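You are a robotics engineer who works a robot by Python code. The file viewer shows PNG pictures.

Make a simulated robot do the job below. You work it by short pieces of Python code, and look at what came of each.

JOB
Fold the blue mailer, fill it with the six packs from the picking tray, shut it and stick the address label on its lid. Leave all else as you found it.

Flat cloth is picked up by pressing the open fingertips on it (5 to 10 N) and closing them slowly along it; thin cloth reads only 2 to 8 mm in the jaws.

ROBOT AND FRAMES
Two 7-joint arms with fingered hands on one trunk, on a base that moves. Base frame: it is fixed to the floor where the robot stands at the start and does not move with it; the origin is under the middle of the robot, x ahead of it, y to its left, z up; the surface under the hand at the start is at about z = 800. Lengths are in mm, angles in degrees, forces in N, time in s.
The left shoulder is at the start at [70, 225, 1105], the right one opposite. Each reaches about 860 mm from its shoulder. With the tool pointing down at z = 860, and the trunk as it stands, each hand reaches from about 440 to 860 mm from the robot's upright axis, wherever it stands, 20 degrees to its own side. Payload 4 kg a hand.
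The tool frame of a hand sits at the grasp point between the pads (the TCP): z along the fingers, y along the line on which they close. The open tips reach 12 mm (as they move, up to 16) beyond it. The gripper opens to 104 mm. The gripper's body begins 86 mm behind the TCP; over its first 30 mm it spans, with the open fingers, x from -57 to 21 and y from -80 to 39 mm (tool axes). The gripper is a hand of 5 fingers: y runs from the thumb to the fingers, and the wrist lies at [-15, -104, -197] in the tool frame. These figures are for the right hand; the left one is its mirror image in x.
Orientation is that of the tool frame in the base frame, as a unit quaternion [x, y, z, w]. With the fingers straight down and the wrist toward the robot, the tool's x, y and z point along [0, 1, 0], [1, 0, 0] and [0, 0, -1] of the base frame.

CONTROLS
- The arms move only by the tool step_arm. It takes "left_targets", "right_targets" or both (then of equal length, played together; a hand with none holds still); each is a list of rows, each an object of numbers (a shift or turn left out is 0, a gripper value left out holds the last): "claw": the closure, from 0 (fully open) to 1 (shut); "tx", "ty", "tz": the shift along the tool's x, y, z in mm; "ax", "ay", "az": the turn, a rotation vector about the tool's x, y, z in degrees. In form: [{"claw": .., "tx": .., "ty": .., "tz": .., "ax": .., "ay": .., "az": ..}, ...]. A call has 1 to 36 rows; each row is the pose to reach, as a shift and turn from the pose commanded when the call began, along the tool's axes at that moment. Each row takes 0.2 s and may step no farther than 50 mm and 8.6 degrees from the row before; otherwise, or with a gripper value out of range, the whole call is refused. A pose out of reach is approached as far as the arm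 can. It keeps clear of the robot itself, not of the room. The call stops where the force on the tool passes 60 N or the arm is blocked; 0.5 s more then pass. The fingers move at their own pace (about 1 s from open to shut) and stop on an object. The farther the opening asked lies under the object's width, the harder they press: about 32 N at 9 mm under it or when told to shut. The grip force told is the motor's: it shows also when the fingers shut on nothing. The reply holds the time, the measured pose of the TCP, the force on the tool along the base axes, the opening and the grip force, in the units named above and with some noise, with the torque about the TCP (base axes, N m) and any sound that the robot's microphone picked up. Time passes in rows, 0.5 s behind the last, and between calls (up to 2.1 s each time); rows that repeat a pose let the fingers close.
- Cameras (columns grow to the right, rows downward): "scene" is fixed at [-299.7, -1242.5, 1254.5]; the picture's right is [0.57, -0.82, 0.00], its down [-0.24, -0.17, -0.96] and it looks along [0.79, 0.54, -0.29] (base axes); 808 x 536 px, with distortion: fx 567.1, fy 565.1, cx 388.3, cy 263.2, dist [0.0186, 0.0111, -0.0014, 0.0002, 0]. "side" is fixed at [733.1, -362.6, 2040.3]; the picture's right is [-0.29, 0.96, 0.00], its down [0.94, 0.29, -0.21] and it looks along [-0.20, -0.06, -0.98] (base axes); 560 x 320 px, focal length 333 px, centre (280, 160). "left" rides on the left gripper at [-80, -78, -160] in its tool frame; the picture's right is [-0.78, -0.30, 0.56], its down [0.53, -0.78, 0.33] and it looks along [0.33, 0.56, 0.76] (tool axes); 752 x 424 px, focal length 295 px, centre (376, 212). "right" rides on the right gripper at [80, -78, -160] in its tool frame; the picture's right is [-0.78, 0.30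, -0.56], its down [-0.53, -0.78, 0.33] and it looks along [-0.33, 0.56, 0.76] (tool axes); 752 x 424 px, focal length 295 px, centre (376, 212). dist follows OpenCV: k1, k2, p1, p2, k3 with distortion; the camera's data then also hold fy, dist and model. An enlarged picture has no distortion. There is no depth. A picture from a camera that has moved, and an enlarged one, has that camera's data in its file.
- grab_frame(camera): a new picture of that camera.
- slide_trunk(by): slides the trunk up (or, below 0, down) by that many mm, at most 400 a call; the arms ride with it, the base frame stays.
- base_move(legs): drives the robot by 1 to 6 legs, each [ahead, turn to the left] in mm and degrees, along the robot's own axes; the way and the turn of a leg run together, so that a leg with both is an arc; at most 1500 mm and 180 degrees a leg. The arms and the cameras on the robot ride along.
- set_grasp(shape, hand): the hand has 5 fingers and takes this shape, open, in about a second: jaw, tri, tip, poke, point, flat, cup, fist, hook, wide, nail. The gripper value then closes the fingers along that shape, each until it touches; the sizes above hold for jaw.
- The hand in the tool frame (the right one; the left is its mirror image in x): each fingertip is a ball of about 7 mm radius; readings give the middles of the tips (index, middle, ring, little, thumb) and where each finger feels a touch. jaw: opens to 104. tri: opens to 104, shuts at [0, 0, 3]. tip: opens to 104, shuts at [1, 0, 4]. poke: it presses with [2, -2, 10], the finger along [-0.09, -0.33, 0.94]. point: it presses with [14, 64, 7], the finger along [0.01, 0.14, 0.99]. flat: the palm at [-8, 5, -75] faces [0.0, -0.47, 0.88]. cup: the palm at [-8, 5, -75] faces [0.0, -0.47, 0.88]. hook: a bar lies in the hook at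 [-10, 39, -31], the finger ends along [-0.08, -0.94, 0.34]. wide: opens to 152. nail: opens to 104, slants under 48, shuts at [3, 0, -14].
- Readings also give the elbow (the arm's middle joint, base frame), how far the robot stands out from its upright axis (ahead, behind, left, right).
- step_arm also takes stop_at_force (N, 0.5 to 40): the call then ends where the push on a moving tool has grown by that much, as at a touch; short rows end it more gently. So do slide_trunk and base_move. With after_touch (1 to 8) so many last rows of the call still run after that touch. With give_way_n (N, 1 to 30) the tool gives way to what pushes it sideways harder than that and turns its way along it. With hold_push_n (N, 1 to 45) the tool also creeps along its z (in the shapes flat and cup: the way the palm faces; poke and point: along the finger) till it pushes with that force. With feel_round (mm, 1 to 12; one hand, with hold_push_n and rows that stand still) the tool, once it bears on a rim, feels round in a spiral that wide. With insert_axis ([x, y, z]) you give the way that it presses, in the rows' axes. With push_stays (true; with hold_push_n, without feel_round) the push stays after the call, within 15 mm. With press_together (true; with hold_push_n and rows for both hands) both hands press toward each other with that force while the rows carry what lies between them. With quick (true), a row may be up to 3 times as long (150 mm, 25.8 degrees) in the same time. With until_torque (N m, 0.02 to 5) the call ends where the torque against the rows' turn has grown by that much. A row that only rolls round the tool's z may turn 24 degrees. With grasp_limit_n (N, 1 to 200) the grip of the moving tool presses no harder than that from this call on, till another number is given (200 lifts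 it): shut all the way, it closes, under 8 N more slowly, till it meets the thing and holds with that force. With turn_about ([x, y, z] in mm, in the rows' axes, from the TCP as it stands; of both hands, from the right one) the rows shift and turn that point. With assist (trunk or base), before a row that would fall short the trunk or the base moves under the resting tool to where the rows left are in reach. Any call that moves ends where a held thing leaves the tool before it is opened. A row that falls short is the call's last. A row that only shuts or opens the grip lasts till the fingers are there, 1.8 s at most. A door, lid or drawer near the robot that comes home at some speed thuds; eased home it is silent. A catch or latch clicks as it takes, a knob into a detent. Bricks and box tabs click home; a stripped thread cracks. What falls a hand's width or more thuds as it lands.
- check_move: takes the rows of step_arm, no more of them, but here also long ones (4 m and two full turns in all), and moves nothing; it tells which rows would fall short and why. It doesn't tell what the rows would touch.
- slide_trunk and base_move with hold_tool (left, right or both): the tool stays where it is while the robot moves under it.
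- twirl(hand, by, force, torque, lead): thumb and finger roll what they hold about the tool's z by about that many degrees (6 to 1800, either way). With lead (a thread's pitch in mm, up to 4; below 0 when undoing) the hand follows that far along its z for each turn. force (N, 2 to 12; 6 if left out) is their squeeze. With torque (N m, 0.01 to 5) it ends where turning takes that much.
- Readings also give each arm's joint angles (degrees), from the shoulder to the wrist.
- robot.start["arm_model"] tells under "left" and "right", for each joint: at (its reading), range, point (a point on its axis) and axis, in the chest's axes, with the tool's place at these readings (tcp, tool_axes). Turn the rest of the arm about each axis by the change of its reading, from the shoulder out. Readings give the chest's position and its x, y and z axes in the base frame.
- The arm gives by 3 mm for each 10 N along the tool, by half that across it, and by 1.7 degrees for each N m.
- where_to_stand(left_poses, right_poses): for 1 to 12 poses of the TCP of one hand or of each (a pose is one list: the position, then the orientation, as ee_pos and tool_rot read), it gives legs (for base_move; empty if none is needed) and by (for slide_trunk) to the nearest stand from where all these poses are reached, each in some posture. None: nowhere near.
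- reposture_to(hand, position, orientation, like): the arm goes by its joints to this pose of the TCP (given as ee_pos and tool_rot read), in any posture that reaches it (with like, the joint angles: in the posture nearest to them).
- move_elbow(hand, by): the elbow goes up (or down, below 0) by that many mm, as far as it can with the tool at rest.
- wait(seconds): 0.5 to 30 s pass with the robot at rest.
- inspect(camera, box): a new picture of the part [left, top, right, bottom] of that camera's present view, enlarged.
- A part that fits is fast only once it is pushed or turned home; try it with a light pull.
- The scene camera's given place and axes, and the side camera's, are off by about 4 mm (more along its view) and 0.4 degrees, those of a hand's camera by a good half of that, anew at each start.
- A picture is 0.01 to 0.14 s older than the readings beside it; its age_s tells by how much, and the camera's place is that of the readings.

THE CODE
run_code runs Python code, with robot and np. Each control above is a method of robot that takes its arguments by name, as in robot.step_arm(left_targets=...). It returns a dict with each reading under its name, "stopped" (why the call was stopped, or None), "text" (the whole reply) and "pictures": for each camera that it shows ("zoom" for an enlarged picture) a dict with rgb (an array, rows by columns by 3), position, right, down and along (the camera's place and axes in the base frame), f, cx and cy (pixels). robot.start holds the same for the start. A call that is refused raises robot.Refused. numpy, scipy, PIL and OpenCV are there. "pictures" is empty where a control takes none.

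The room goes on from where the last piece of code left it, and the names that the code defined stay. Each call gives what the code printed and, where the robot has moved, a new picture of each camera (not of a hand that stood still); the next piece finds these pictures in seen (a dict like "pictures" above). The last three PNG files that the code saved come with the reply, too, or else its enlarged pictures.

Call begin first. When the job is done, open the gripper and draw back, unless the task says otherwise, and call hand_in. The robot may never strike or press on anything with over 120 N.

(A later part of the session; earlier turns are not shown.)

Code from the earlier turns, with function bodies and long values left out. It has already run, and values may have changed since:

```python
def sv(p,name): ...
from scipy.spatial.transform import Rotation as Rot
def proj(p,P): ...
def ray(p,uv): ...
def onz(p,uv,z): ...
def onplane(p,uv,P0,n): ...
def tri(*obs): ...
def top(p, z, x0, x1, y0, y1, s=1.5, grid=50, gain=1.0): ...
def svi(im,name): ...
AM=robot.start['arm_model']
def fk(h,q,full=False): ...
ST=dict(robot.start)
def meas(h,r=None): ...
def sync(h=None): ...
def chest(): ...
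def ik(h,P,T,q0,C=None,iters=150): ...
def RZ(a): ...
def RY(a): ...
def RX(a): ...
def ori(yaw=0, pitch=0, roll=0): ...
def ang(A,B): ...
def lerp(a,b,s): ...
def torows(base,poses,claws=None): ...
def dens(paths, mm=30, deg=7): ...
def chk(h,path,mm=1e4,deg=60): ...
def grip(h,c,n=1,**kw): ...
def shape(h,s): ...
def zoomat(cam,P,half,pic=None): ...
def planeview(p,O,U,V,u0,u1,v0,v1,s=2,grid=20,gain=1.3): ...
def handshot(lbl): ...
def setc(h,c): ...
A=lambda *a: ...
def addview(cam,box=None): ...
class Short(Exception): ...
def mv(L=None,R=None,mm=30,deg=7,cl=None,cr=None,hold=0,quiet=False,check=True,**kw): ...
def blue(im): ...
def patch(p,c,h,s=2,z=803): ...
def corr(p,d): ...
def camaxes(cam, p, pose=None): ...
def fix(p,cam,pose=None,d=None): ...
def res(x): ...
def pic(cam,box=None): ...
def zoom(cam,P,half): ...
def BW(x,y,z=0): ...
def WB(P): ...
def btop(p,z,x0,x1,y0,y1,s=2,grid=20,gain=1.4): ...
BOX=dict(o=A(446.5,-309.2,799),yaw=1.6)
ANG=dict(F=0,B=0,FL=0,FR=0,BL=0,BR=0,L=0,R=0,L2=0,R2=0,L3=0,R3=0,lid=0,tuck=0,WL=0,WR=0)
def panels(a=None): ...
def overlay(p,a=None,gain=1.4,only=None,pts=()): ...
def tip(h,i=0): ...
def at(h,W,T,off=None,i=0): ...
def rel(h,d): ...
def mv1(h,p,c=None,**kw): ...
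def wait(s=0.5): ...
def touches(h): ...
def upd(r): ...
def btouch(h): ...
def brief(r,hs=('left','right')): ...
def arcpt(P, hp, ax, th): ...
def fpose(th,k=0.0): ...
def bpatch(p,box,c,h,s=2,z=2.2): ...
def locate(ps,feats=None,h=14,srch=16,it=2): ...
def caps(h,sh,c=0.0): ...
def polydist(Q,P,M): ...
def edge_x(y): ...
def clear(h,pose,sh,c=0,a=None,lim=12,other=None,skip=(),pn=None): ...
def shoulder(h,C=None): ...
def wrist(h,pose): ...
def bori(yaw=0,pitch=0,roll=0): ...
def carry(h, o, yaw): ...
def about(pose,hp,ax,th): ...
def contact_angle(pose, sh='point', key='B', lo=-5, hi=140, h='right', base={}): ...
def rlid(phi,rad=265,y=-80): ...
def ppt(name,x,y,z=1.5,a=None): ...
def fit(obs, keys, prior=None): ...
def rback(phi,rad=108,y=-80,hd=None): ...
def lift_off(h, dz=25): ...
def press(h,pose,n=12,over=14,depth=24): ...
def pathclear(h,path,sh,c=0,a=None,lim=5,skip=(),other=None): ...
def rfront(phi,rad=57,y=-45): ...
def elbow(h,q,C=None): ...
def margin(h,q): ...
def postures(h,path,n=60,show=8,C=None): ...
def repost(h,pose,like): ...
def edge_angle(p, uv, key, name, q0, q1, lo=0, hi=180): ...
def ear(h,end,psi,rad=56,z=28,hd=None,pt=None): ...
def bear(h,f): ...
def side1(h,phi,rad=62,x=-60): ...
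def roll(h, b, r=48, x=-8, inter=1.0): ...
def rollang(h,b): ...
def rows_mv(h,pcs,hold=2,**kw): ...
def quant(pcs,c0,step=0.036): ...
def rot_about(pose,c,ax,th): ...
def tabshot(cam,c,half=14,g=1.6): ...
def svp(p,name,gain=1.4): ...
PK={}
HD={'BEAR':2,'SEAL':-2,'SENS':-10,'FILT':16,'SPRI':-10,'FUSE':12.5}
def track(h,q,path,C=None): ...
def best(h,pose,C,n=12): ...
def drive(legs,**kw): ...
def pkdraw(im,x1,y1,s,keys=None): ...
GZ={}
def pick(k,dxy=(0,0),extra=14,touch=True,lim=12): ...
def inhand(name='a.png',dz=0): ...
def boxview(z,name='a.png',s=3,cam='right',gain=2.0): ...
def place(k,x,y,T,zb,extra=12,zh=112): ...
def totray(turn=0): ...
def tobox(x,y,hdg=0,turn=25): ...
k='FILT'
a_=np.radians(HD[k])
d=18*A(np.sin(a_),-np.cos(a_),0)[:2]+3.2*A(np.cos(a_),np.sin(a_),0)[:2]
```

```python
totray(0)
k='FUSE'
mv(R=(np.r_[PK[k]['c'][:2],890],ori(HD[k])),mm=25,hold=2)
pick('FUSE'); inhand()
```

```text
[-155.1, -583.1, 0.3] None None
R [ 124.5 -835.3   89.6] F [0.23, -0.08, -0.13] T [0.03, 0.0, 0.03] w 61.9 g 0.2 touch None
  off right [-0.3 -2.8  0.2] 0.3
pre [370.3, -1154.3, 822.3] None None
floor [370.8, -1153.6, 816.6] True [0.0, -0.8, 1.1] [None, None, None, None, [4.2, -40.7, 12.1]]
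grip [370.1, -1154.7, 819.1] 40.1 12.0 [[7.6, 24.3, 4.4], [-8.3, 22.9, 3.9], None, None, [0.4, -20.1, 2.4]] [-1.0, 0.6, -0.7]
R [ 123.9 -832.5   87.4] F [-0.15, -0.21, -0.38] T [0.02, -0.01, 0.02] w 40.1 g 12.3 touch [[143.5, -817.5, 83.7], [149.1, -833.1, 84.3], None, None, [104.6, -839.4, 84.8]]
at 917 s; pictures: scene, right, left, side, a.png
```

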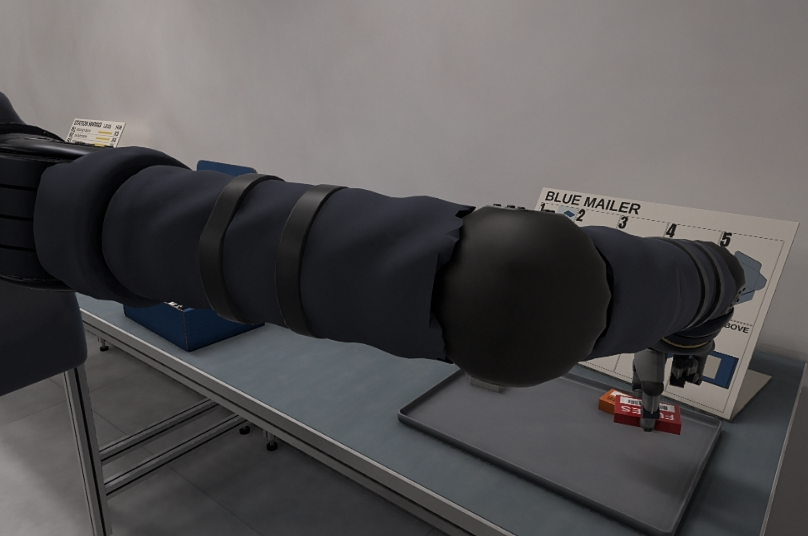

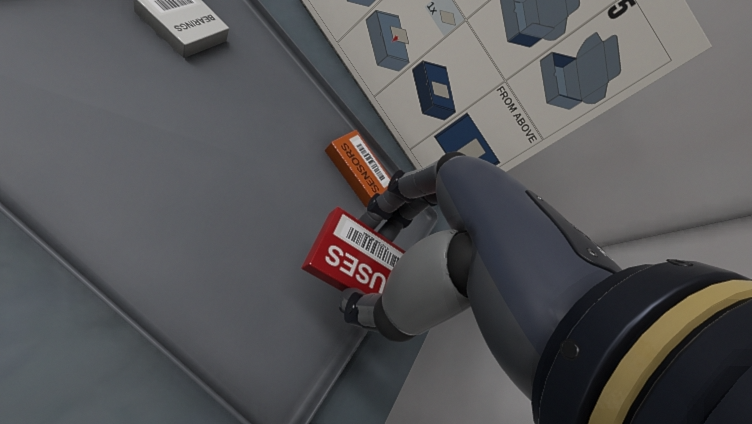

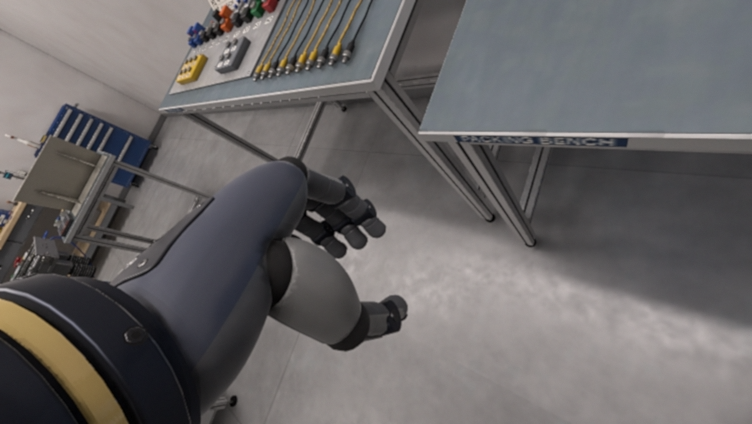

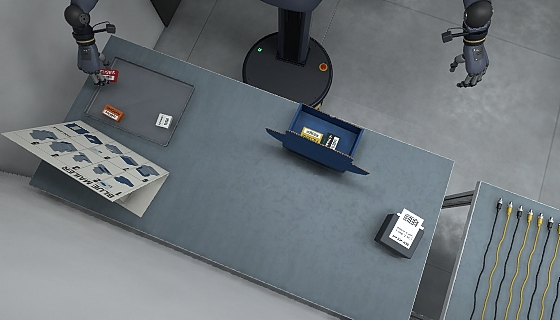

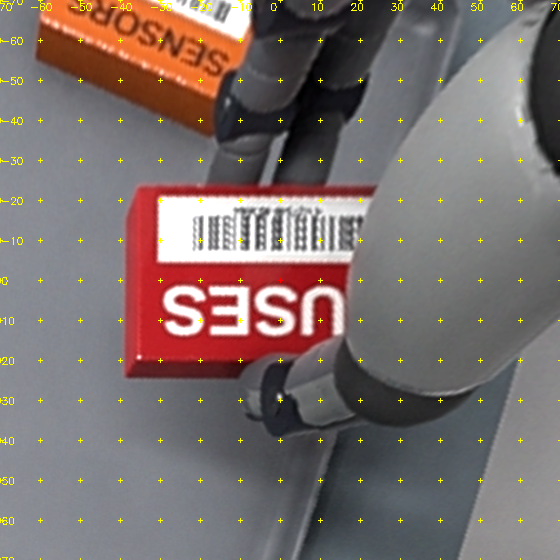

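```python
tobox(4,-38,0,turn=25)
GZ['FUSE']=14
place('FUSE',4,-38,bori(0),17)
mv(R=(BW(-10,-55,135),bori(10)),hold=2)
boxview(31)
totray(0)
mv(R=(A(420,-1150,930),ori(-10)),mm=25,hold=2)
p=pic('right'); svi(pkdraw(top(p,818,400,620,-1250,-1000,3,gain=1.5),620,-1000,3,['SENS']),'b.png')
ps=pic('scene'); pz=pic('side')
for a,b in (((489,328),None),((722,420),None),((542,187),None),((798,221),None)): print(onz(ps,a,800).round(), )
```

```text
[-153.8, -589.8, 24.7] None None
{}
R [  5.2 -38.4 114.4] F [0.25, 0.12, -0.07] T [-0.05, 0.03, -0.01] w 40.1 g 11.8 touch [[30.0, -29.9, 110.1], [28.6, -47.1, 110.7], None, None, [-16.2, -38.2, 111.5]]
clear {}
R [  5.4 -38.5  31.3] F [0.5, 0.0, 0.4] T [0.0, 0.04, 0.02] w 39.6 g 11.7 touch [[28.6, -29.5, 27.8], [28.6, -47.7, 27.0], None, None, [-16.5, -40.3, 29.1]]
  t 933.2 stopped: stopped in row 9 (right hand): the force on the tool changed by as much as  | 
  off right [ 1.3 -0.7  4.3] 0.3
R [  3.6 -37.9  33.1] F [-0.16, -0.11, -0.16] T [0.02, 0.02, 0.0] w 54.6 g 0.0 touch None
R [  2.6 -37.6 113. ] F [-0.5, -0.7, -0.3] T [0.0, -0.01, 0.02] w 54.6 g 0.1 touch None
R [-10.2 -56.2 135.4] F [-0.35, -0.39, -0.08] T [-0.03, -0.05, 0.0] w 54.6 g 0.1 touch None
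[-154.7, -586.3, 0.2] None None
R [ 174.4 -819.4  131. ] F [0.08, -0.5, -0.14] T [-0.02, -0.01, 0.03] w 54.6 g 0.1 touch None
  off right [1.5 2.1 1.6] 0.2
[ 666. -818.  800.]
[  558. -1225.   800.]
[2322. -314.  800.]
[ 2118. -1299.   800.]
at 949 s; pictures: scene, right, side, a.png, b.png
```

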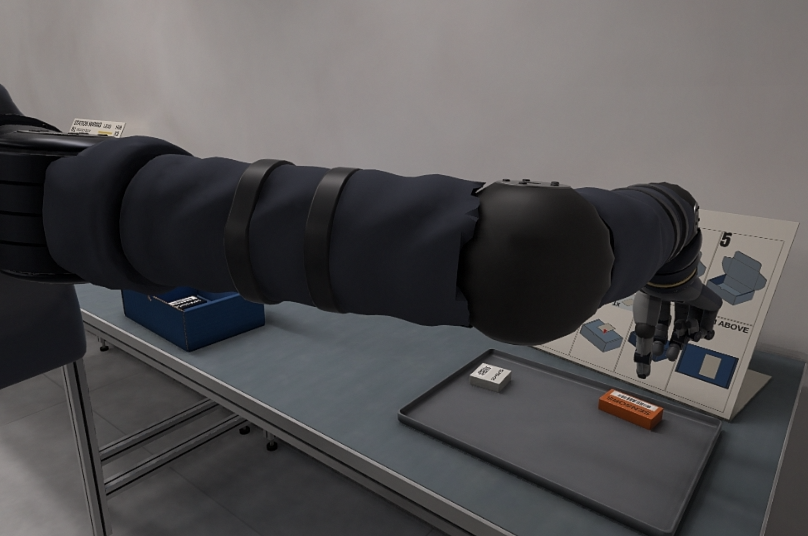

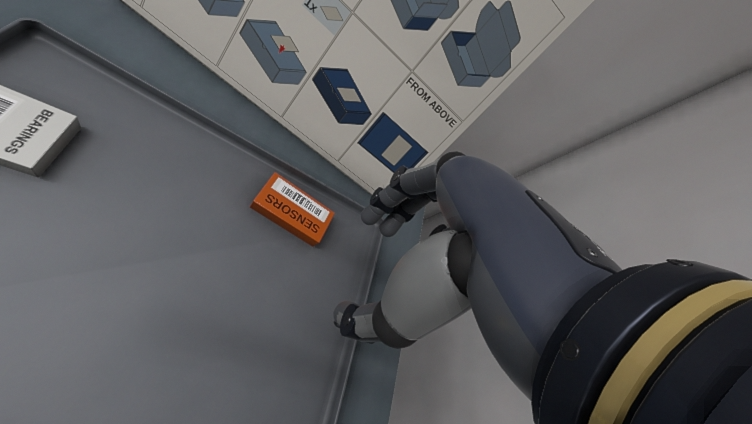

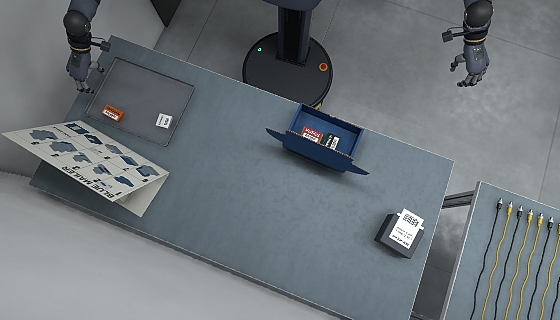

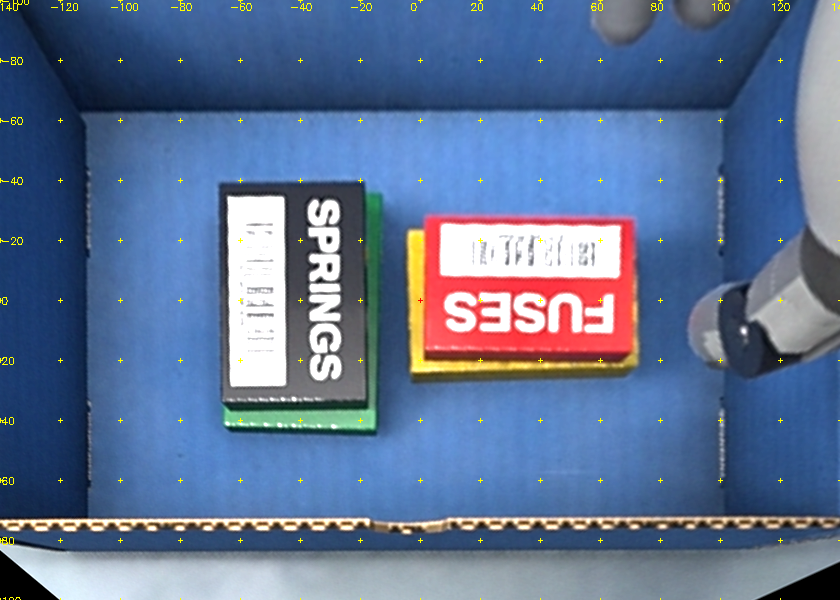

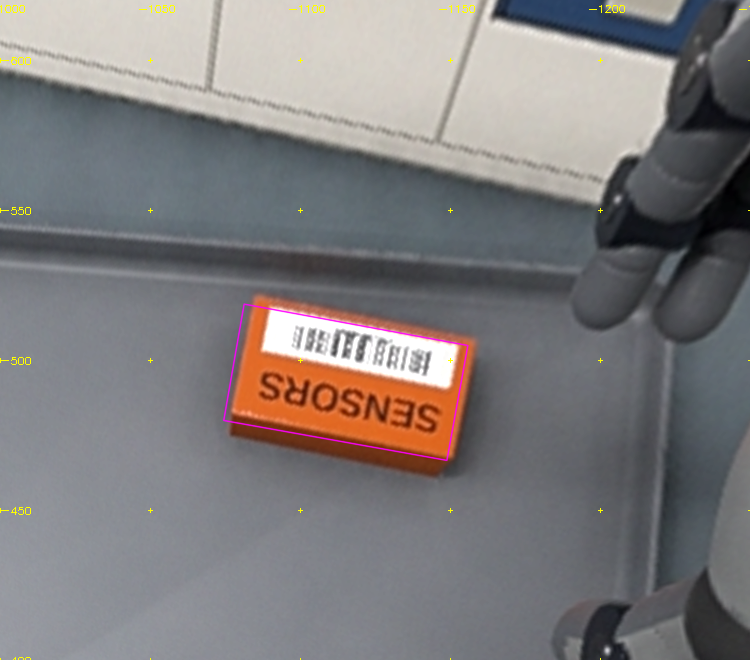

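```python
PK['SENS']['c'][:2]=(493.3,-1117); HD['SENS']=-11
k='SENS'
mv(R=(np.r_[PK[k]['c'][:2]+[-8,0],885],ori(HD[k])),mm=20,hold=1,quiet=True)
pick('SENS',(-1.2,0),extra=12); inhand()
mv(R=rel('right',[-50,10,10]),mm=20)
```

```text
pre [491.9, -1117.2, 822.4] None None
floor [491.7, -1118.5, 818.2] True [-1.0, 0.6, 1.2] [None, [-7.7, 44.2, 1.8], None, None, None]
grip [492.8, -1116.0, 820.4] 36.7 12.3 [[8.8, 22.5, 4.3], [-7.8, 21.9, 2.6], None, None, [0.1, -17.4, 2.6]] [-0.2, 0.9, 1.0]
R [ 241.9 -779.3   89.4] F [-0.19, 0.05, -0.44] T [0.0, 0.01, 0.0] w 36.6 g 11.9 touch [[264.5, -771.5, 85.2], [263.3, -788.5, 86.7], None, None, [223.8, -777.8, 87.0]]
R [ 189.8 -774.6   98.7] F [-0.3, -0.6, -0.5] T [-0.02, -0.03, -0.01] w 35.9 g 12.3 touch [[212.3, -766.5, 94.5], [211.5, -784.4, 95.2], None, None, [172.3, -774.1, 95.2]]
at 962 s; pictures: scene, right, side, a.png
```

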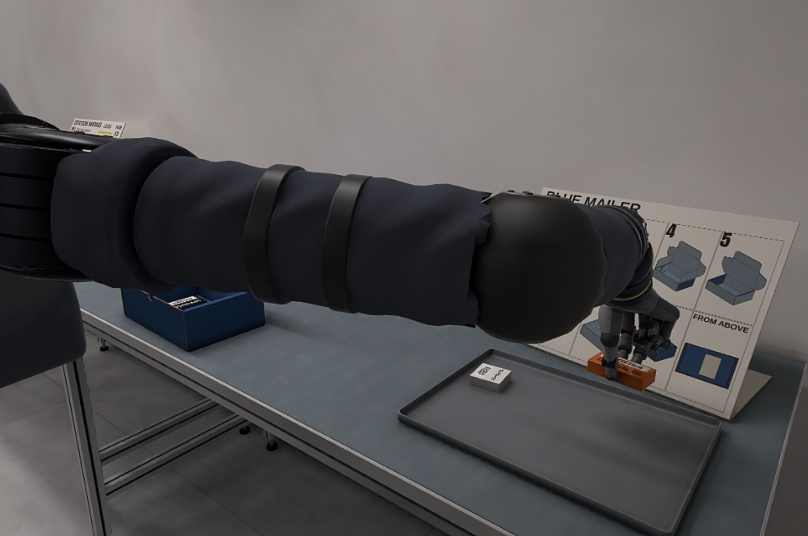

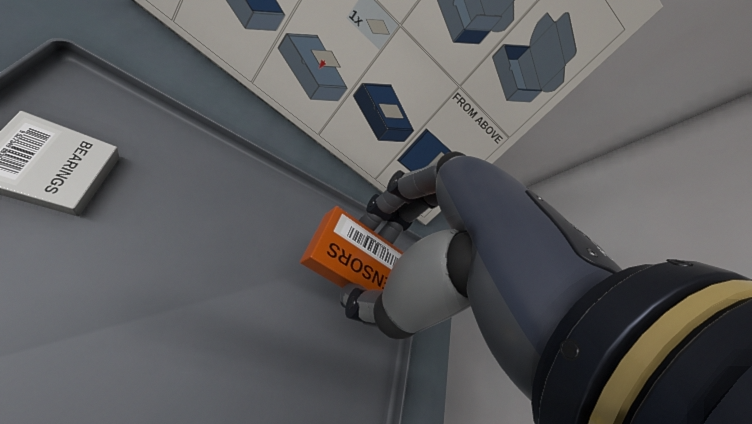

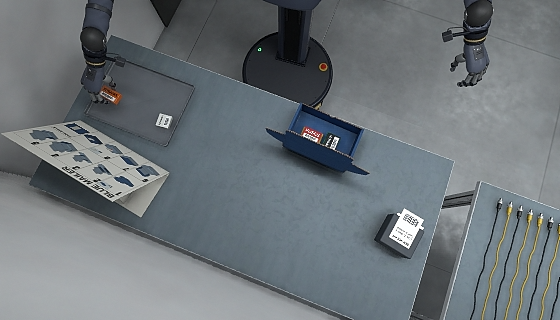

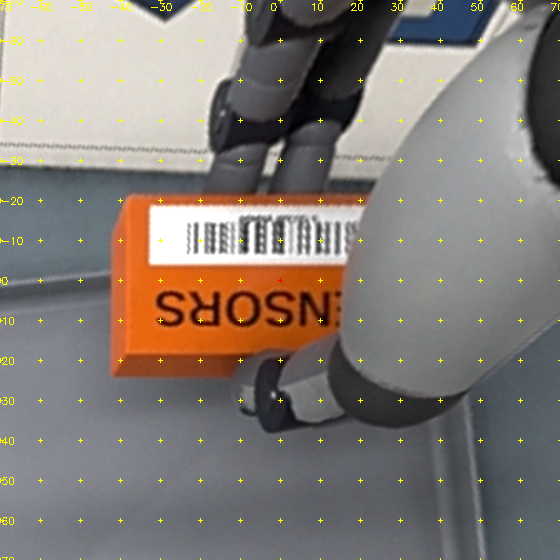

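```python
tobox(3,-37,0,turn=25)
GZ['SENS']=16.5
place('SENS',3,-37,bori(0),31)
mv(R=(BW(-10,-55,135),bori(10)),hold=2)
boxview(48)
totray(0)
k='BEAR'; HD[k]=2
mv(R=(np.r_[PK[k]['c'][:2],885],ori(HD[k])),mm=20,hold=1,quiet=True)
pick('BEAR'); inhand('b.png')
```

```text
[-153.1, -583.8, 25.4] None None
{}
R [  4.  -36.3 114.6] F [0.29, 0.0, -0.86] T [0.0, 0.0, 0.01] w 34.1 g 11.8 touch [[25.6, -27.0, 110.7], [24.2, -44.7, 110.9], None, None, [-15.0, -35.6, 111.8]]
clear {}
R [  4.6 -36.   49.6] F [-0.2, -0.6, 0.8] T [0.01, 0.01, 0.01] w 34.5 g 12.0 touch [[26.5, -27.5, 45.8], [25.6, -45.1, 45.8], None, None, [-14.1, -36.0, 46.8]]
  t 977.3 stopped: stopped in row 9 (right hand): the force on the tool changed by as much as  | 
  off right [1.7 0.8 6.1] 0.4
R [  1.6 -37.2  49.9] F [0.02, -0.19, -0.37] T [-0.03, -0.01, -0.01] w 51.1 g 0.1 touch None
R [  1.3 -37.2 112.6] F [0.3, 0.4, 0.0] T [-0.01, 0.02, 0.02] w 51.1 g 0.1 touch None
R [-12.  -55.4 134.3] F [0.56, -0.15, 0.12] T [-0.02, 0.03, -0.02] w 51.1 g 0.1 touch None
[-152.8, -582.6, -0.4] None None
pre [467.0, -912.3, 821.8] None None
floor [467.5, -911.2, 814.7] True [-0.7, -0.4, 0.0] None
grip [468.1, -912.5, 817.3] 45.3 12.3 [[9.0, 25.9, 4.5], [-8.1, 26.5, 2.4], None, None, [-0.1, -24.5, 3.9]] [-0.1, -0.8, -0.5]
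R [ 186.9 -580.1   86.1] F [-0.03, -0.06, -0.65] T [-0.02, 0.02, 0.02] w 44.6 g 12.4 touch [[210.8, -568.3, 81.9], [214.1, -584.8, 81.9], None, None, [163.2, -584.7, 83.6]]
at 1003 s; pictures: scene, right, left, side, a.png, b.png
```

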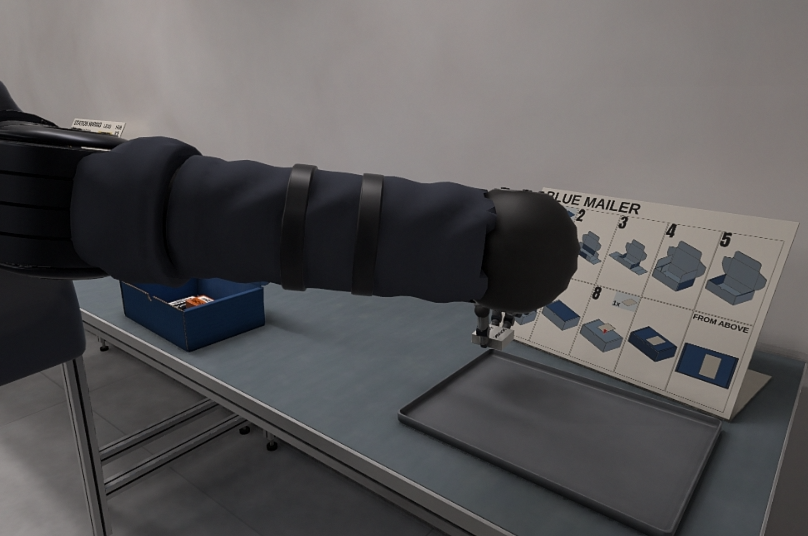

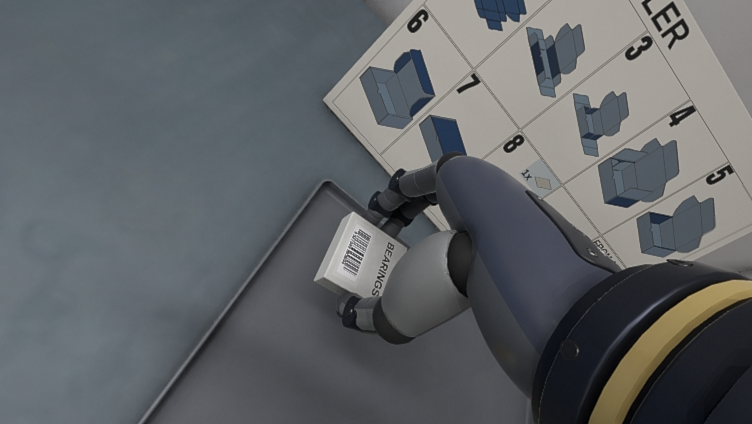

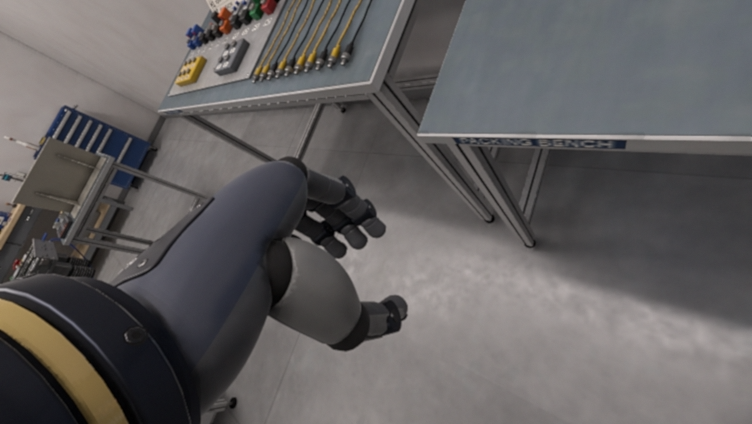

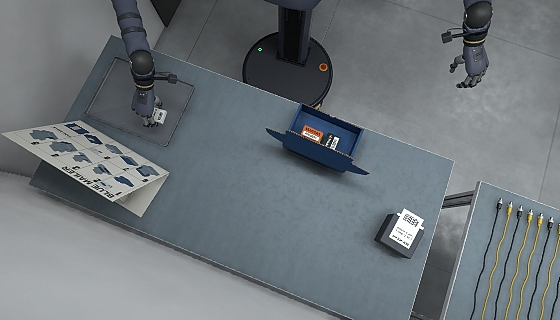

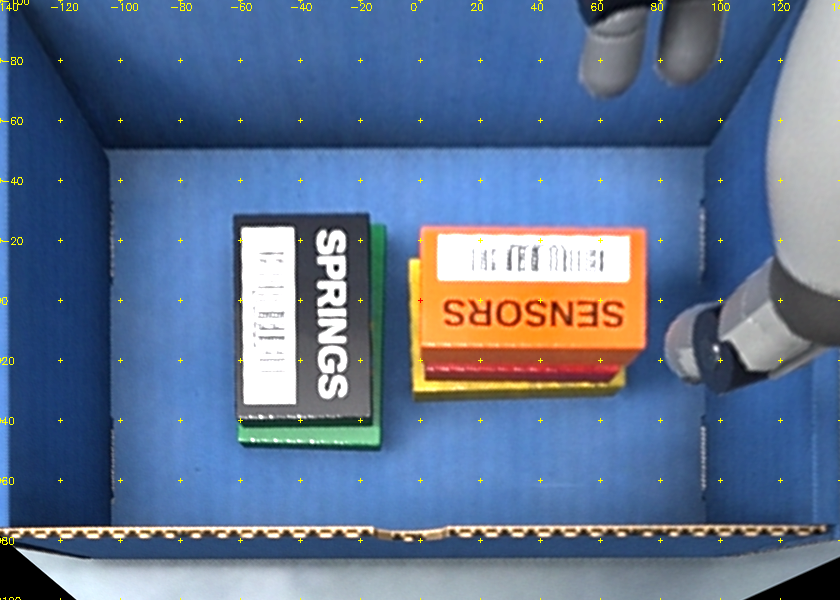

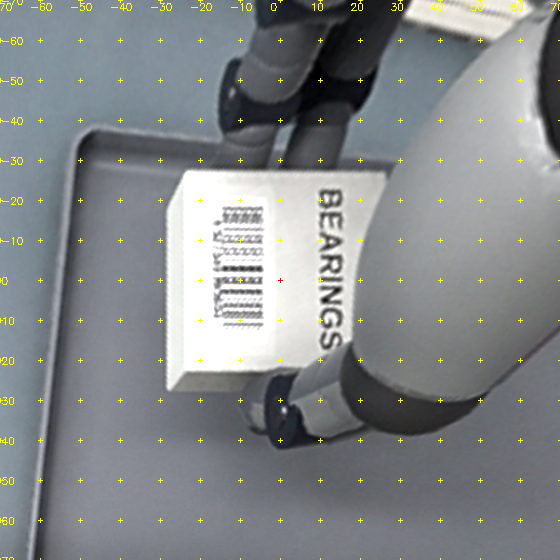

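```python
tobox(3,42,0,turn=28)
GZ['BEAR']=14
place('BEAR',3,42,bori(0),28.5)
mv(R=[(BW(-12,30,135),bori(8)),(BW(-12,-70,140),bori(10))],hold=2)
boxview(45)
```

```text
[-155.1, -584.0, 28.0] None None
{}
R [  3.5  41.5 113.9] F [0.13, -0.05, -1.13] T [-0.03, 0.0, 0.02] w 44.3 g 12.0 touch [[29.3, 49.8, 109.9], [29.5, 32.5, 109.3], None, None, [-21.3, 42.1, 111.0]]
clear {}
R [ 3.4 41.3 42.5] F [0.5, 0.3, 0.2] T [-0.02, 0.01, 0.01] w 44.5 g 11.7 touch [[29.4, 51.0, 38.7], [28.7, 32.2, 39.4], None, None, [-20.7, 41.9, 39.2]]
  t 1019.6 stopped: stopped in row 10 (right hand): the force on the tool changed by as much as | 
  off right [ 0.3 -0.8  4. ] 0.2
R [ 3.2 42.7 42.8] F [-0.01, 0.11, -0.28] T [-0.01, 0.01, 0.01] w 61.3 g 0.1 touch None
R [  1.2  41.6 112.7] F [0.9, 1.1, -0.4] T [0.0, -0.04, 0.02] w 61.3 g 0.1 touch None
R [-12.1 -68.4 139.6] F [-0.21, -0.37, 0.15] T [0.01, -0.01, -0.02] w 61.5 g 0.0 touch None
at 1027 s; pictures: scene, right, left, side, a.png
```

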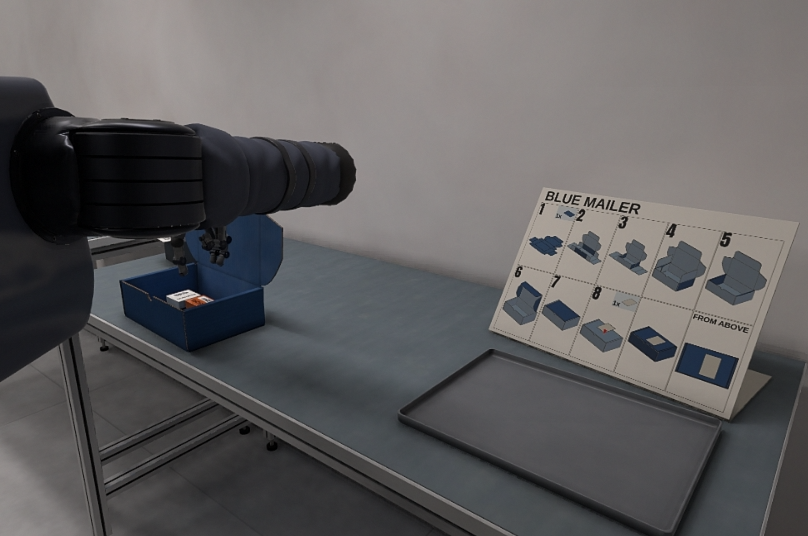

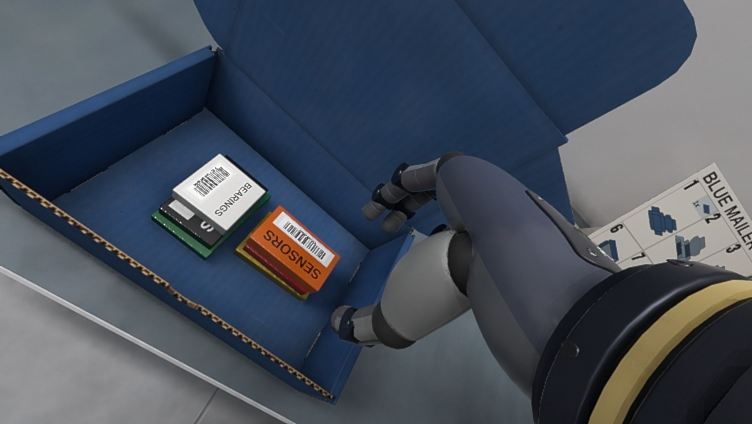

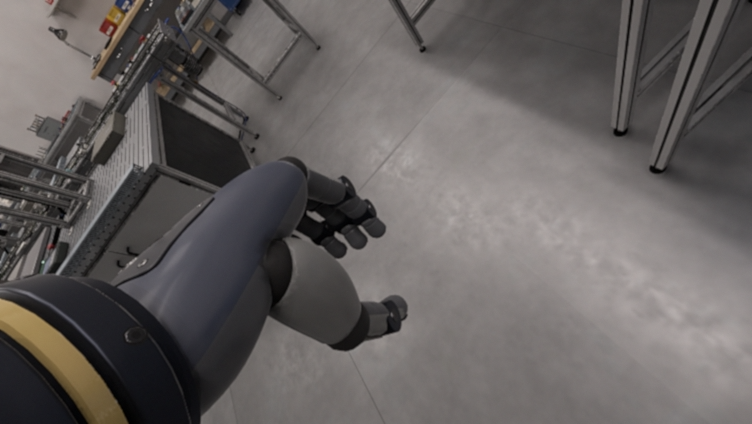

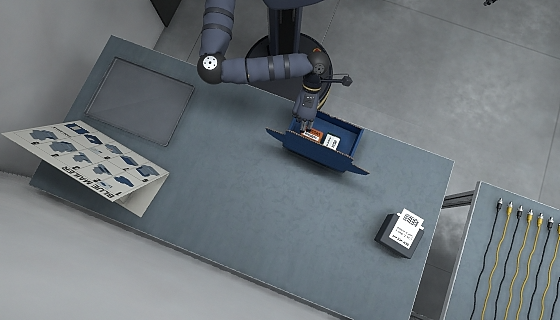

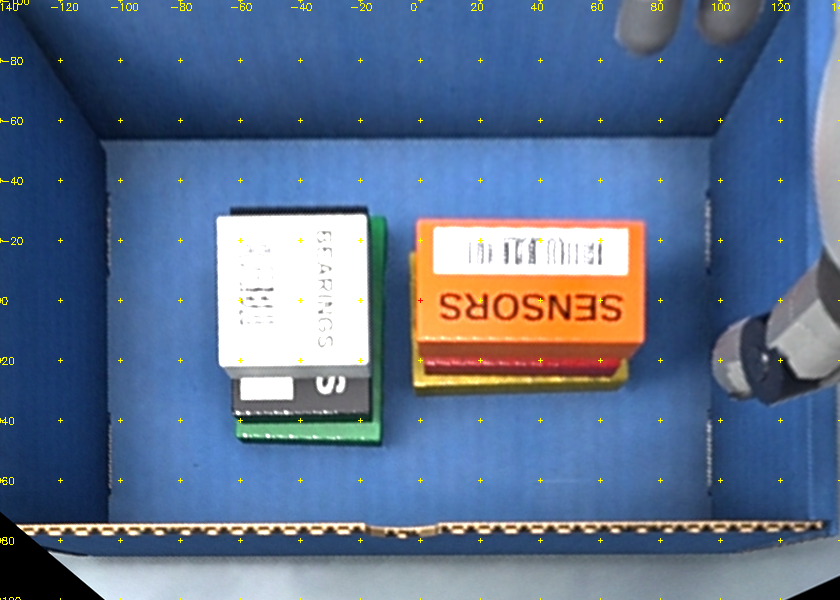

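```python
mv(R=[(BW(-15,-200,145),bori(14)),(A(370,-700,990),ori(25))],mm=28,quiet=True)
pL=pic('left')
print([onz(pL,uv,0).round() for uv in ((255,168),(243,135),(320,47),(280,97),(423,50),(619,133))])
print(ST['chest position'],ST['trunk travel left (down, up)'],ST['left_ee_pos'],ST['left_joint angles'])
```

```text
[array([-818., 2232.,    0.]), array([-734., 2770.,    0.]), array([ 276., 2527.,    0.]), array([-251., 2599.,    0.]), array([ 486., 1435.,    0.]), array([391., 317.,   0.])]
[-154.3, -584.0, 1167.3] [-665.0, 275.0] [-270.0, 93.2, 992.3] [58.5, 138.7, -81.0, 115.5, 88.9, -34.5, 27.8]
at 1030 s; pictures: scene, right, side
```

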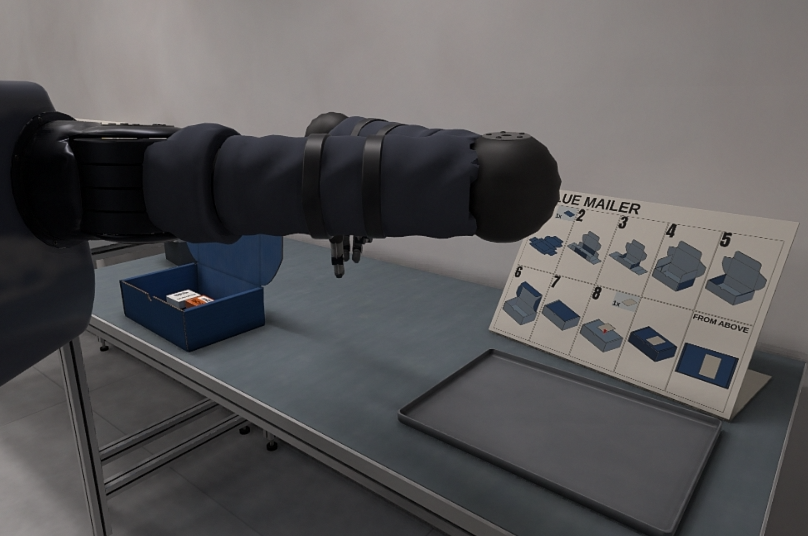

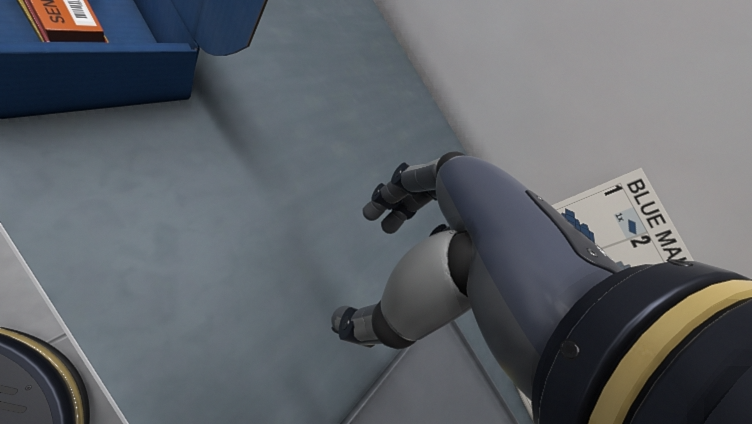

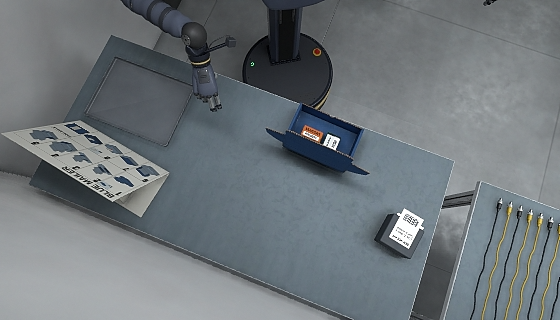

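```python
def wingpose(s,th,h=98,d=52,a=None,beta=0,tilt=0):
    n='WL' if s>0 else 'WR'; M=panels({**(a or {}),n:th})[n][1]; Rm=M[:3,:3]
    z=Rm@A(0,-s,0); y=Rm@A(0,0,-1); T=np.c_[np.cross(y,z),y,z]
    T=T@Rot.from_rotvec(np.radians([beta,0,0])).as_matrix()@Rot.from_rotvec(np.radians([0,tilt*s,0])).as_matrix()
    P=(M@np.r_[159+h,s*(115+d),1.5,1])[:3]
    return (P-T@A(0,0,3.5),T)
def tuckpose(tau,y=0,b=56,a=None,beta=0):
    M=panels({**(a or {}),'tuck':tau})['tuck'][1]; Rm=M[:3,:3]
    z=Rm@A(-1,0,0); yy=Rm@A(0,0,-1); T=np.c_[np.cross(yy,z),yy,z]
    T=T@Rot.from_rotvec(np.radians([beta,0,0])).as_matrix()
    P=(M@np.r_[319+b,y,1.5,1])[:3]
    return (P-T@A(0,0,3.5),T)
def bestany(h,path,C,n=25):
    rng=np.random.default_rng(2); rg=np.array(AM[h]['range']); b=(-99,None,None)
    for k in range(n):
        q,e=ik(h,path[0][0],path[0][1],rng.uniform(rg[:,0]*0.8,rg[:,1]*0.8),C,80)
        if e>1: continue
        m,q2=track(h,q,path,C)
        if m>b[0]: b=(m,q,q2)
    return b
print(ANG, WB(wingpose(-1,0)[0]).round(),wingpose(-1,0)[1].round(2),wingpose(-1,0,tilt=20)[1].round(2))
for bx,cz in ((-560,1160),(-620,1160),(-560,1060),(-500,1160)):
    C=(np.r_[BW(bx,0,0)[:2],cz],RZ(BOX['yaw']))
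    m,q,q2=bestany('right',[wingpose(-1,t) for t in (0,30,60,97)],C); print(bx,cz,'wing',round(m),None if q is None else (q.round(),q2.round(),WB(elbow('right',q,C)).round(),WB(elbow('right',q2,C)).round()))
    m,q,q2=bestany('right',[tuckpose(t,-30) for t in (0,30,60,90)],C); print('    tuck',round(m),None if q is None else (q.round(),q2.round(),WB(elbow('right',q,C)).round(),WB(elbow('right',q2,C)).round()))
```

```text
{'F': 90.17220192859764, 'B': 85.37582777511176, 'FL': 90, 'FR': 90, 'BL': 90, 'BR': 90, 'L': 90, 'R': 90, 'L2': 90, 'R2': 90, 'L3': 90, 'R3': 90, 'lid': 0, 'tuck': 0, 'WL': 0, 'WR': 0} [  96. -170.  176.] [[ 0.08  0.99  0.14]
 [-0.01 -0.13  0.99]
 [ 1.   -0.08  0.  ]] [[ 0.12  0.99  0.1 ]
 [ 0.33 -0.13  0.93]
 [ 0.94 -0.08 -0.34]]
-560 1160 wing 9 (array([ 62.,  51., -79.,  74.,   6.,  32., 159.]), array([ 16., -14., -31.,  95., -85., -79., 149.]), array([-291., -468.,  256.]), array([-385., -133.,   60.]))
    tuck 21 (array([ 91.,  10., -64.,  67.,  54., -94.,  48.]), array([  67.,   24., -101.,  104.,  -58.,  -93.,  104.]), array([-162., -264.,  376.]), array([-206., -342.,  237.]))
-620 1160 wing 9 (array([ 67.,  39., -82.,  53.,   4.,  41., 163.]), array([ 28., -11., -32.,  83., -77., -81., 154.]), array([-303., -420.,  258.]), array([-385., -149.,   83.]))
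    tuck 24 (array([ 95.,   1., -64.,  42.,  54., -85.,  36.]), array([ 66.,  22., -95.,  92., -59., -83., 109.]), array([-222., -213.,  398.]), array([-265., -329.,  229.]))
-560 1060 wing 10 (array([  94.,   54., -112.,   82.,   33.,   30.,  151.]), array([  38.,   -1.,  -47.,  103.,  -64., -105.,  140.]), array([-282., -482.,  266.]), array([-276., -203.,    9.]))
    tuck 18 (array([104.,   5., -65.,  53.,  62., -97.,  42.]), array([  83.,   25., -102.,  113.,  -44.,  -95.,  100.]), array([-173., -238.,  350.]), array([-186., -348.,  217.]))
-500 1160 wing 1 (array([ 54.,  59., -73.,  90.,   8.,  26., 154.]), array([  1., -22., -29., 106., -96., -70., 147.]), array([-278., -499.,  256.]), array([-405.,  -92.,   58.]))
    tuck 11 (array([  87.,   14.,  -60.,   84.,   53., -103.,   56.]), array([  69.,   24., -108.,  114.,  -59., -104.,   99.]), array([-106., -289.,  355.]), array([-143., -342.,  245.]))
at 1030 s; pictures: none, as the robot has not moved
```

```python
for bx,by,cz in ((-560,0,1160),(-560,120,1160),(-620,0,1160)):
  C=(np.r_[BW(bx,by,0)[:2],cz],RZ(BOX['yaw']))
  for tilt in (25,45,65):
    m,q,q2=bestany('right',[wingpose(-1,t,h=112,d=53,tilt=tilt) for t in (0,30,60,97)],C,14); print(bx,by,tilt,'wing',round(m),None if q is None else (q.round(),q2.round(),WB(elbow('right',q,C)).round(),WB(elbow('right',q2,C)).round()))
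for tilt in (25,45,65):
    for th in (0,50,97):
        print(tilt,th,clear('right',wingpose(-1,th,h=112,d=53,tilt=tilt),'tri',0.8,a={'WR':th},lim=15,skip=('WR',)), WB(wrist('right',wingpose(-1,th,h=112,d=53,tilt=tilt))).round())
```

```text
-560 0 25 wing 0 (array([  49.,   -9.,   38.,   81.,   33., -100.,   11.]), array([ 25., -23., -24.,  99., -73., -92., 117.]), array([-234., -185.,  155.]), array([-349.,  -88.,   94.]))
-560 0 45 wing 0 (array([  59.,  -19.,   46.,   84.,    1., -105.,   -7.]), array([  37.,  -23.,  -21.,   92.,  -64., -110.,  103.]), array([-211., -131.,  209.]), array([-293.,  -90.,  132.]))
-560 0 65 wing 0 (array([ 125.,   31., -147.,   85.,  -47.,   22., -147.]), array([ 124.,   -4., -141.,   79.,  -71.,   84.,  -14.]), array([-245., -386.,  512.]), array([-210., -189.,  532.]))
-560 120 25 wing 0 (array([ 45.,  21.,  18.,  67.,  66., -89.,  16.]), array([ 21., -23.,  -6., 111., -67., -77., 102.]), array([-260., -227.,  156.]), array([-364.,   25.,   83.]))
-560 120 45 wing 7 (array([  51.,   13.,   23.,   73.,   40., -101.,    8.]), array([  34.,  -16.,   -8.,  104.,  -60., -103.,   89.]), array([-230., -187.,  173.]), array([-295.,  -10.,  110.]))
-560 120 65 wing 0 (array([  61.,   -5.,   38.,   78.,   -3., -107.,  -17.]), array([  47.,  -23.,    4.,   91.,  -68., -110.,   74.]), array([-193.,  -90.,  215.]), array([-254.,   23.,  166.]))
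-620 0 25 wing 4 (array([ 55.,  31., -31.,  61.,  94., -56.,  25.]), array([  48.,   -1.,  -47.,   86.,  -37., -111.,  139.]), array([-305., -386.,  208.]), array([-295., -206.,  150.]))
-620 0 45 wing 5 (array([ 55.,  10.,   2.,  65.,  44., -84.,  19.]), array([  48.,  -17.,  -22.,   77.,  -51., -110.,  112.]), array([-272., -284.,  191.]), array([-305., -119.,  164.]))
-620 0 65 wing 0 (array([ 117.,   25., -144.,   66.,  -32.,   29., -161.]), array([ 118.,   -9., -146.,   60.,  -68.,   84.,  -26.]), array([-271., -353.,  482.]), array([-256., -164.,  497.]))
25 0 {} [  -1. -356.  270.]
25 50 {} [-148. -190.  282.]
25 97 {} [-123.   18.  280.]
45 0 {} [   4. -320.  330.]
45 50 {} [-116. -167.  339.]
45 97 {} [-83.  13. 337.]
65 0 {} [   7. -266.  374.]
65 50 {} [ -71. -133.  380.]
65 97 {} [-26.   7. 376.]
at 1030 s; pictures: none, as the robot has not moved
```

```python
def hr(th): return float(np.interp(th,[0,15,30,50,70,95],[0,21,35,50,60,64]))
def wpose(s,th,h=108,d=53,tilt=25,a=None,hrot=None):
    n='WL' if s>0 else 'WR'
    T=wingpose(s,hr(th) if hrot is None else hrot,h,d,a,0,tilt)[1]
    P=(panels({**(a or {}),n:th})[n][1]@np.r_[159+h,s*(115+d),1.5,1])[:3]
    return (P-T@A(0,0,3.5),T)
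def cornerpose(s,phi,h=118,dth=50,e=28,th=92,tilt=0,gap=0):
    # fingers on the lid's back, e from the crease; thumb on the wing's outside, dth from the crease
    a={'lid':phi,'WL':th,'WR':th}; pn=panels(a); n='WL' if s>0 else 'WR'
    F=(pn['lid'][1]@np.r_[159+h,s*(115-e),-7.3-gap,1])[:3]; Th=(pn[n][1]@np.r_[159+h,s*(115+dth),-7.3-gap,1])[:3]
    y=(F-Th)/np.linalg.norm(F-Th); x=pn['lid'][1][:3,0]*(-s); z=np.cross(x,y); T=np.c_[x,y,z]@Rot.from_rotvec(np.radians([0,tilt*s,0])).as_matrix()
    return ((F+Th)/2-T@A(0,0,3.5),T), 1-(np.linalg.norm(F-Th)-13.3)/104
for bx,cz in ((-560,1160),(-620,1160),(-620,1080)):
  C=(np.r_[BW(bx,0,0)[:2],cz],RZ(BOX['yaw']))
  for tilt in (10,25,45):
    m,q,q2=bestany('right',[wpose(-1,t,tilt=tilt) for t in (0,30,60,95)],C,12); print(bx,cz,tilt,'wing',round(m),None if q is None else (q.round(),q2.round(),WB(elbow('right',q,C)).round(),WB(elbow('right',q2,C)).round()))
  for tilt in (0,30):
    m,q,q2=bestany('right',[cornerpose(-1,p,tilt=tilt)[0] for p in (0,30,60)],C,12); print(bx,cz,tilt,'corner',round(m),None if q is None else (q.round(),q2.round(),WB(elbow('right',q,C)).round(),WB(elbow('right',q2,C)).round()))
print(cornerpose(-1,0), WB(wrist('right',cornerpose(-1,0)[0])),WB(wrist('right',cornerpose(-1,60)[0])))
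```

```text
-560 1160 10 wing 23 (array([ 38.,  37., -25.,  77., 107., -48.,  26.]), array([ 12.,  -0., -23., 119., -36., -64., 115.]), array([-308., -415.,  159.]), array([-401., -215.,   41.]))
-560 1160 25 wing 21 (array([ 45.,  40., -31.,  81.,  94., -51.,  34.]), array([ 35.,  19., -42., 119., -16., -94., 125.]), array([-294., -430.,  191.]), array([-298., -322.,  108.]))
-560 1160 45 wing 11 (array([ 45.,  11.,   4.,  84.,  46., -90.,  26.]), array([  33.,   -6.,  -22.,  112.,  -28., -104.,   86.]), array([-248., -292.,  145.]), array([-296., -183.,   95.]))
-560 1160 0 corner 32 (array([ 55.,  19., -24.,  41., 120., -83.,   6.]), array([ 32.,  22., -13.,  69., 119., -82., -48.]), array([-222., -323.,  192.]), array([-311., -342.,  107.]))
-560 1160 30 corner 34 (array([ 60.,  24., -31.,  54., 102., -81.,   6.]), array([ 19.,  31., -14.,  99., 103., -53., -45.]), array([-216., -348.,  222.]), array([-380., -392.,   96.]))
-620 1160 10 wing 21 (array([ 49.,  28., -24.,  57., 106., -54.,  18.]), array([ 21.,  -2., -21., 108., -34., -60., 116.]), array([-315., -373.,  181.]), array([-417., -209.,   58.]))
-620 1160 25 wing 29 (array([ 55.,  31., -31.,  61.,  94., -56.,  24.]), array([ 40.,  17., -41., 107., -14., -86., 125.]), array([-305., -386.,  207.]), array([-333., -310.,  125.]))
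-620 1160 45 wing 19 (array([ 82.,  41., -82.,  65., 109., -43.,  30.]), array([ 92.,  29., -97.,  99.,  40., -88., 153.]), array([-289., -425.,  326.]), array([-252., -367.,  369.]))
-620 1160 0 corner -99 None
-620 1160 30 corner -99 None
-620 1080 10 wing 31 (array([ 55.,  30., -24.,  63., 101., -56.,  30.]), array([ 38.,  12., -34., 112., -22., -80., 125.]), array([-304., -384.,  127.]), array([-339., -284.,   32.]))
-620 1080 25 wing 19 (array([ 61.,  32., -30.,  64.,  90., -61.,  33.]), array([ 55.,  22., -47., 109.,  -1., -96., 129.]), array([-291., -390.,  157.]), array([-286., -332.,  113.]))
-620 1080 45 wing 24 (array([ 88.,  40., -77.,  64., 106., -52.,  35.]), array([101.,  29., -95.,  98.,  49., -90., 148.]), array([-286., -423.,  275.]), array([-257., -366.,  337.]))
-620 1080 0 corner -99 None
-620 1080 30 corner -99 None
((array([ 422.52277574, -429.56443944,  998.49157579]), array([[ 0.07988079,  0.9182869 , -0.38777343],
       [-0.01088824,  0.38979717,  0.92083637],
       [ 0.99674496, -0.06933497,  0.04113583]])), np.float64(0.4673888492767464)) [  88.20074969 -330.02611488  182.04747946] [  -1.48582549 -330.02611488  130.78969354]
at 1030 s; pictures: none, as the robot has not moved
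```

```python
def RB(x,y,z):
    b=ST['robot x, y, heading']; return A(b[0],b[1],0)+RZ(b[2])@A(x,y,z)
hd=ST['robot x, y, heading'][2]
mv(L=(RB(390,400,1000),ori(hd-25)),R=(RB(420,-400,1000),ori(hd+20)),mm=30)
upd(robot.slide_trunk(by=190)); sync('left'); sync('right')
print(ST['left_ee_pos'],ST['right_ee_pos'],ST['stands out'])
def goto(xy,hd,back=False):
    b=ST['robot x, y, heading']; d=np.array(xy)-b[:2]; a=np.degrees(np.arctan2(d[1],d[0])); L=np.linalg.norm(d)
    if back: a=(a+360)%360-180; L=-L
    drive([[0,float((a-b[2]+180)%360-180)]]); drive([[float(L),0]]); drive([[0,float((hd-ST['robot x, y, heading'][2]+180)%360-180)]])
goto(BW(-570,0,0)[:2],BOX['yaw'])
print(WB(np.r_[ST['robot x, y, heading'][:2],0]),WB(ST['left_ee_pos']),WB(ST['right_ee_pos']))
```

```text
L [-389.4  212.   200.6] F [-0.6, 0.4, 0.6] T [0.0, -0.02, -0.01] w 41.7 g 0.1 touch None
R [ 100.2 -418.   201.5] F [-0.2, 1.3, -0.2] T [-0.01, 0.0, 0.01] w 61.5 g 0.0 touch None
  off left [ 0.7 -2.1  1.2] 0.3
[3.3, -49.6, 1191.0] [403.6, -739.8, 1189.7] [489.0, 270.0, 614.0, 618.0]
[-156.0, -585.9, 98.1] None None
[-208.3, -233.2, 98.1] None None
[-205.7, -233.0, -6.8] None None
[-570.64398982    2.38253714 -800.6       ] [-184.05327349  406.29512428  392.2       ] [-144.52363215 -390.16342295  388.5       ]
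at 1047 s; pictures: scene, right, left, side
```

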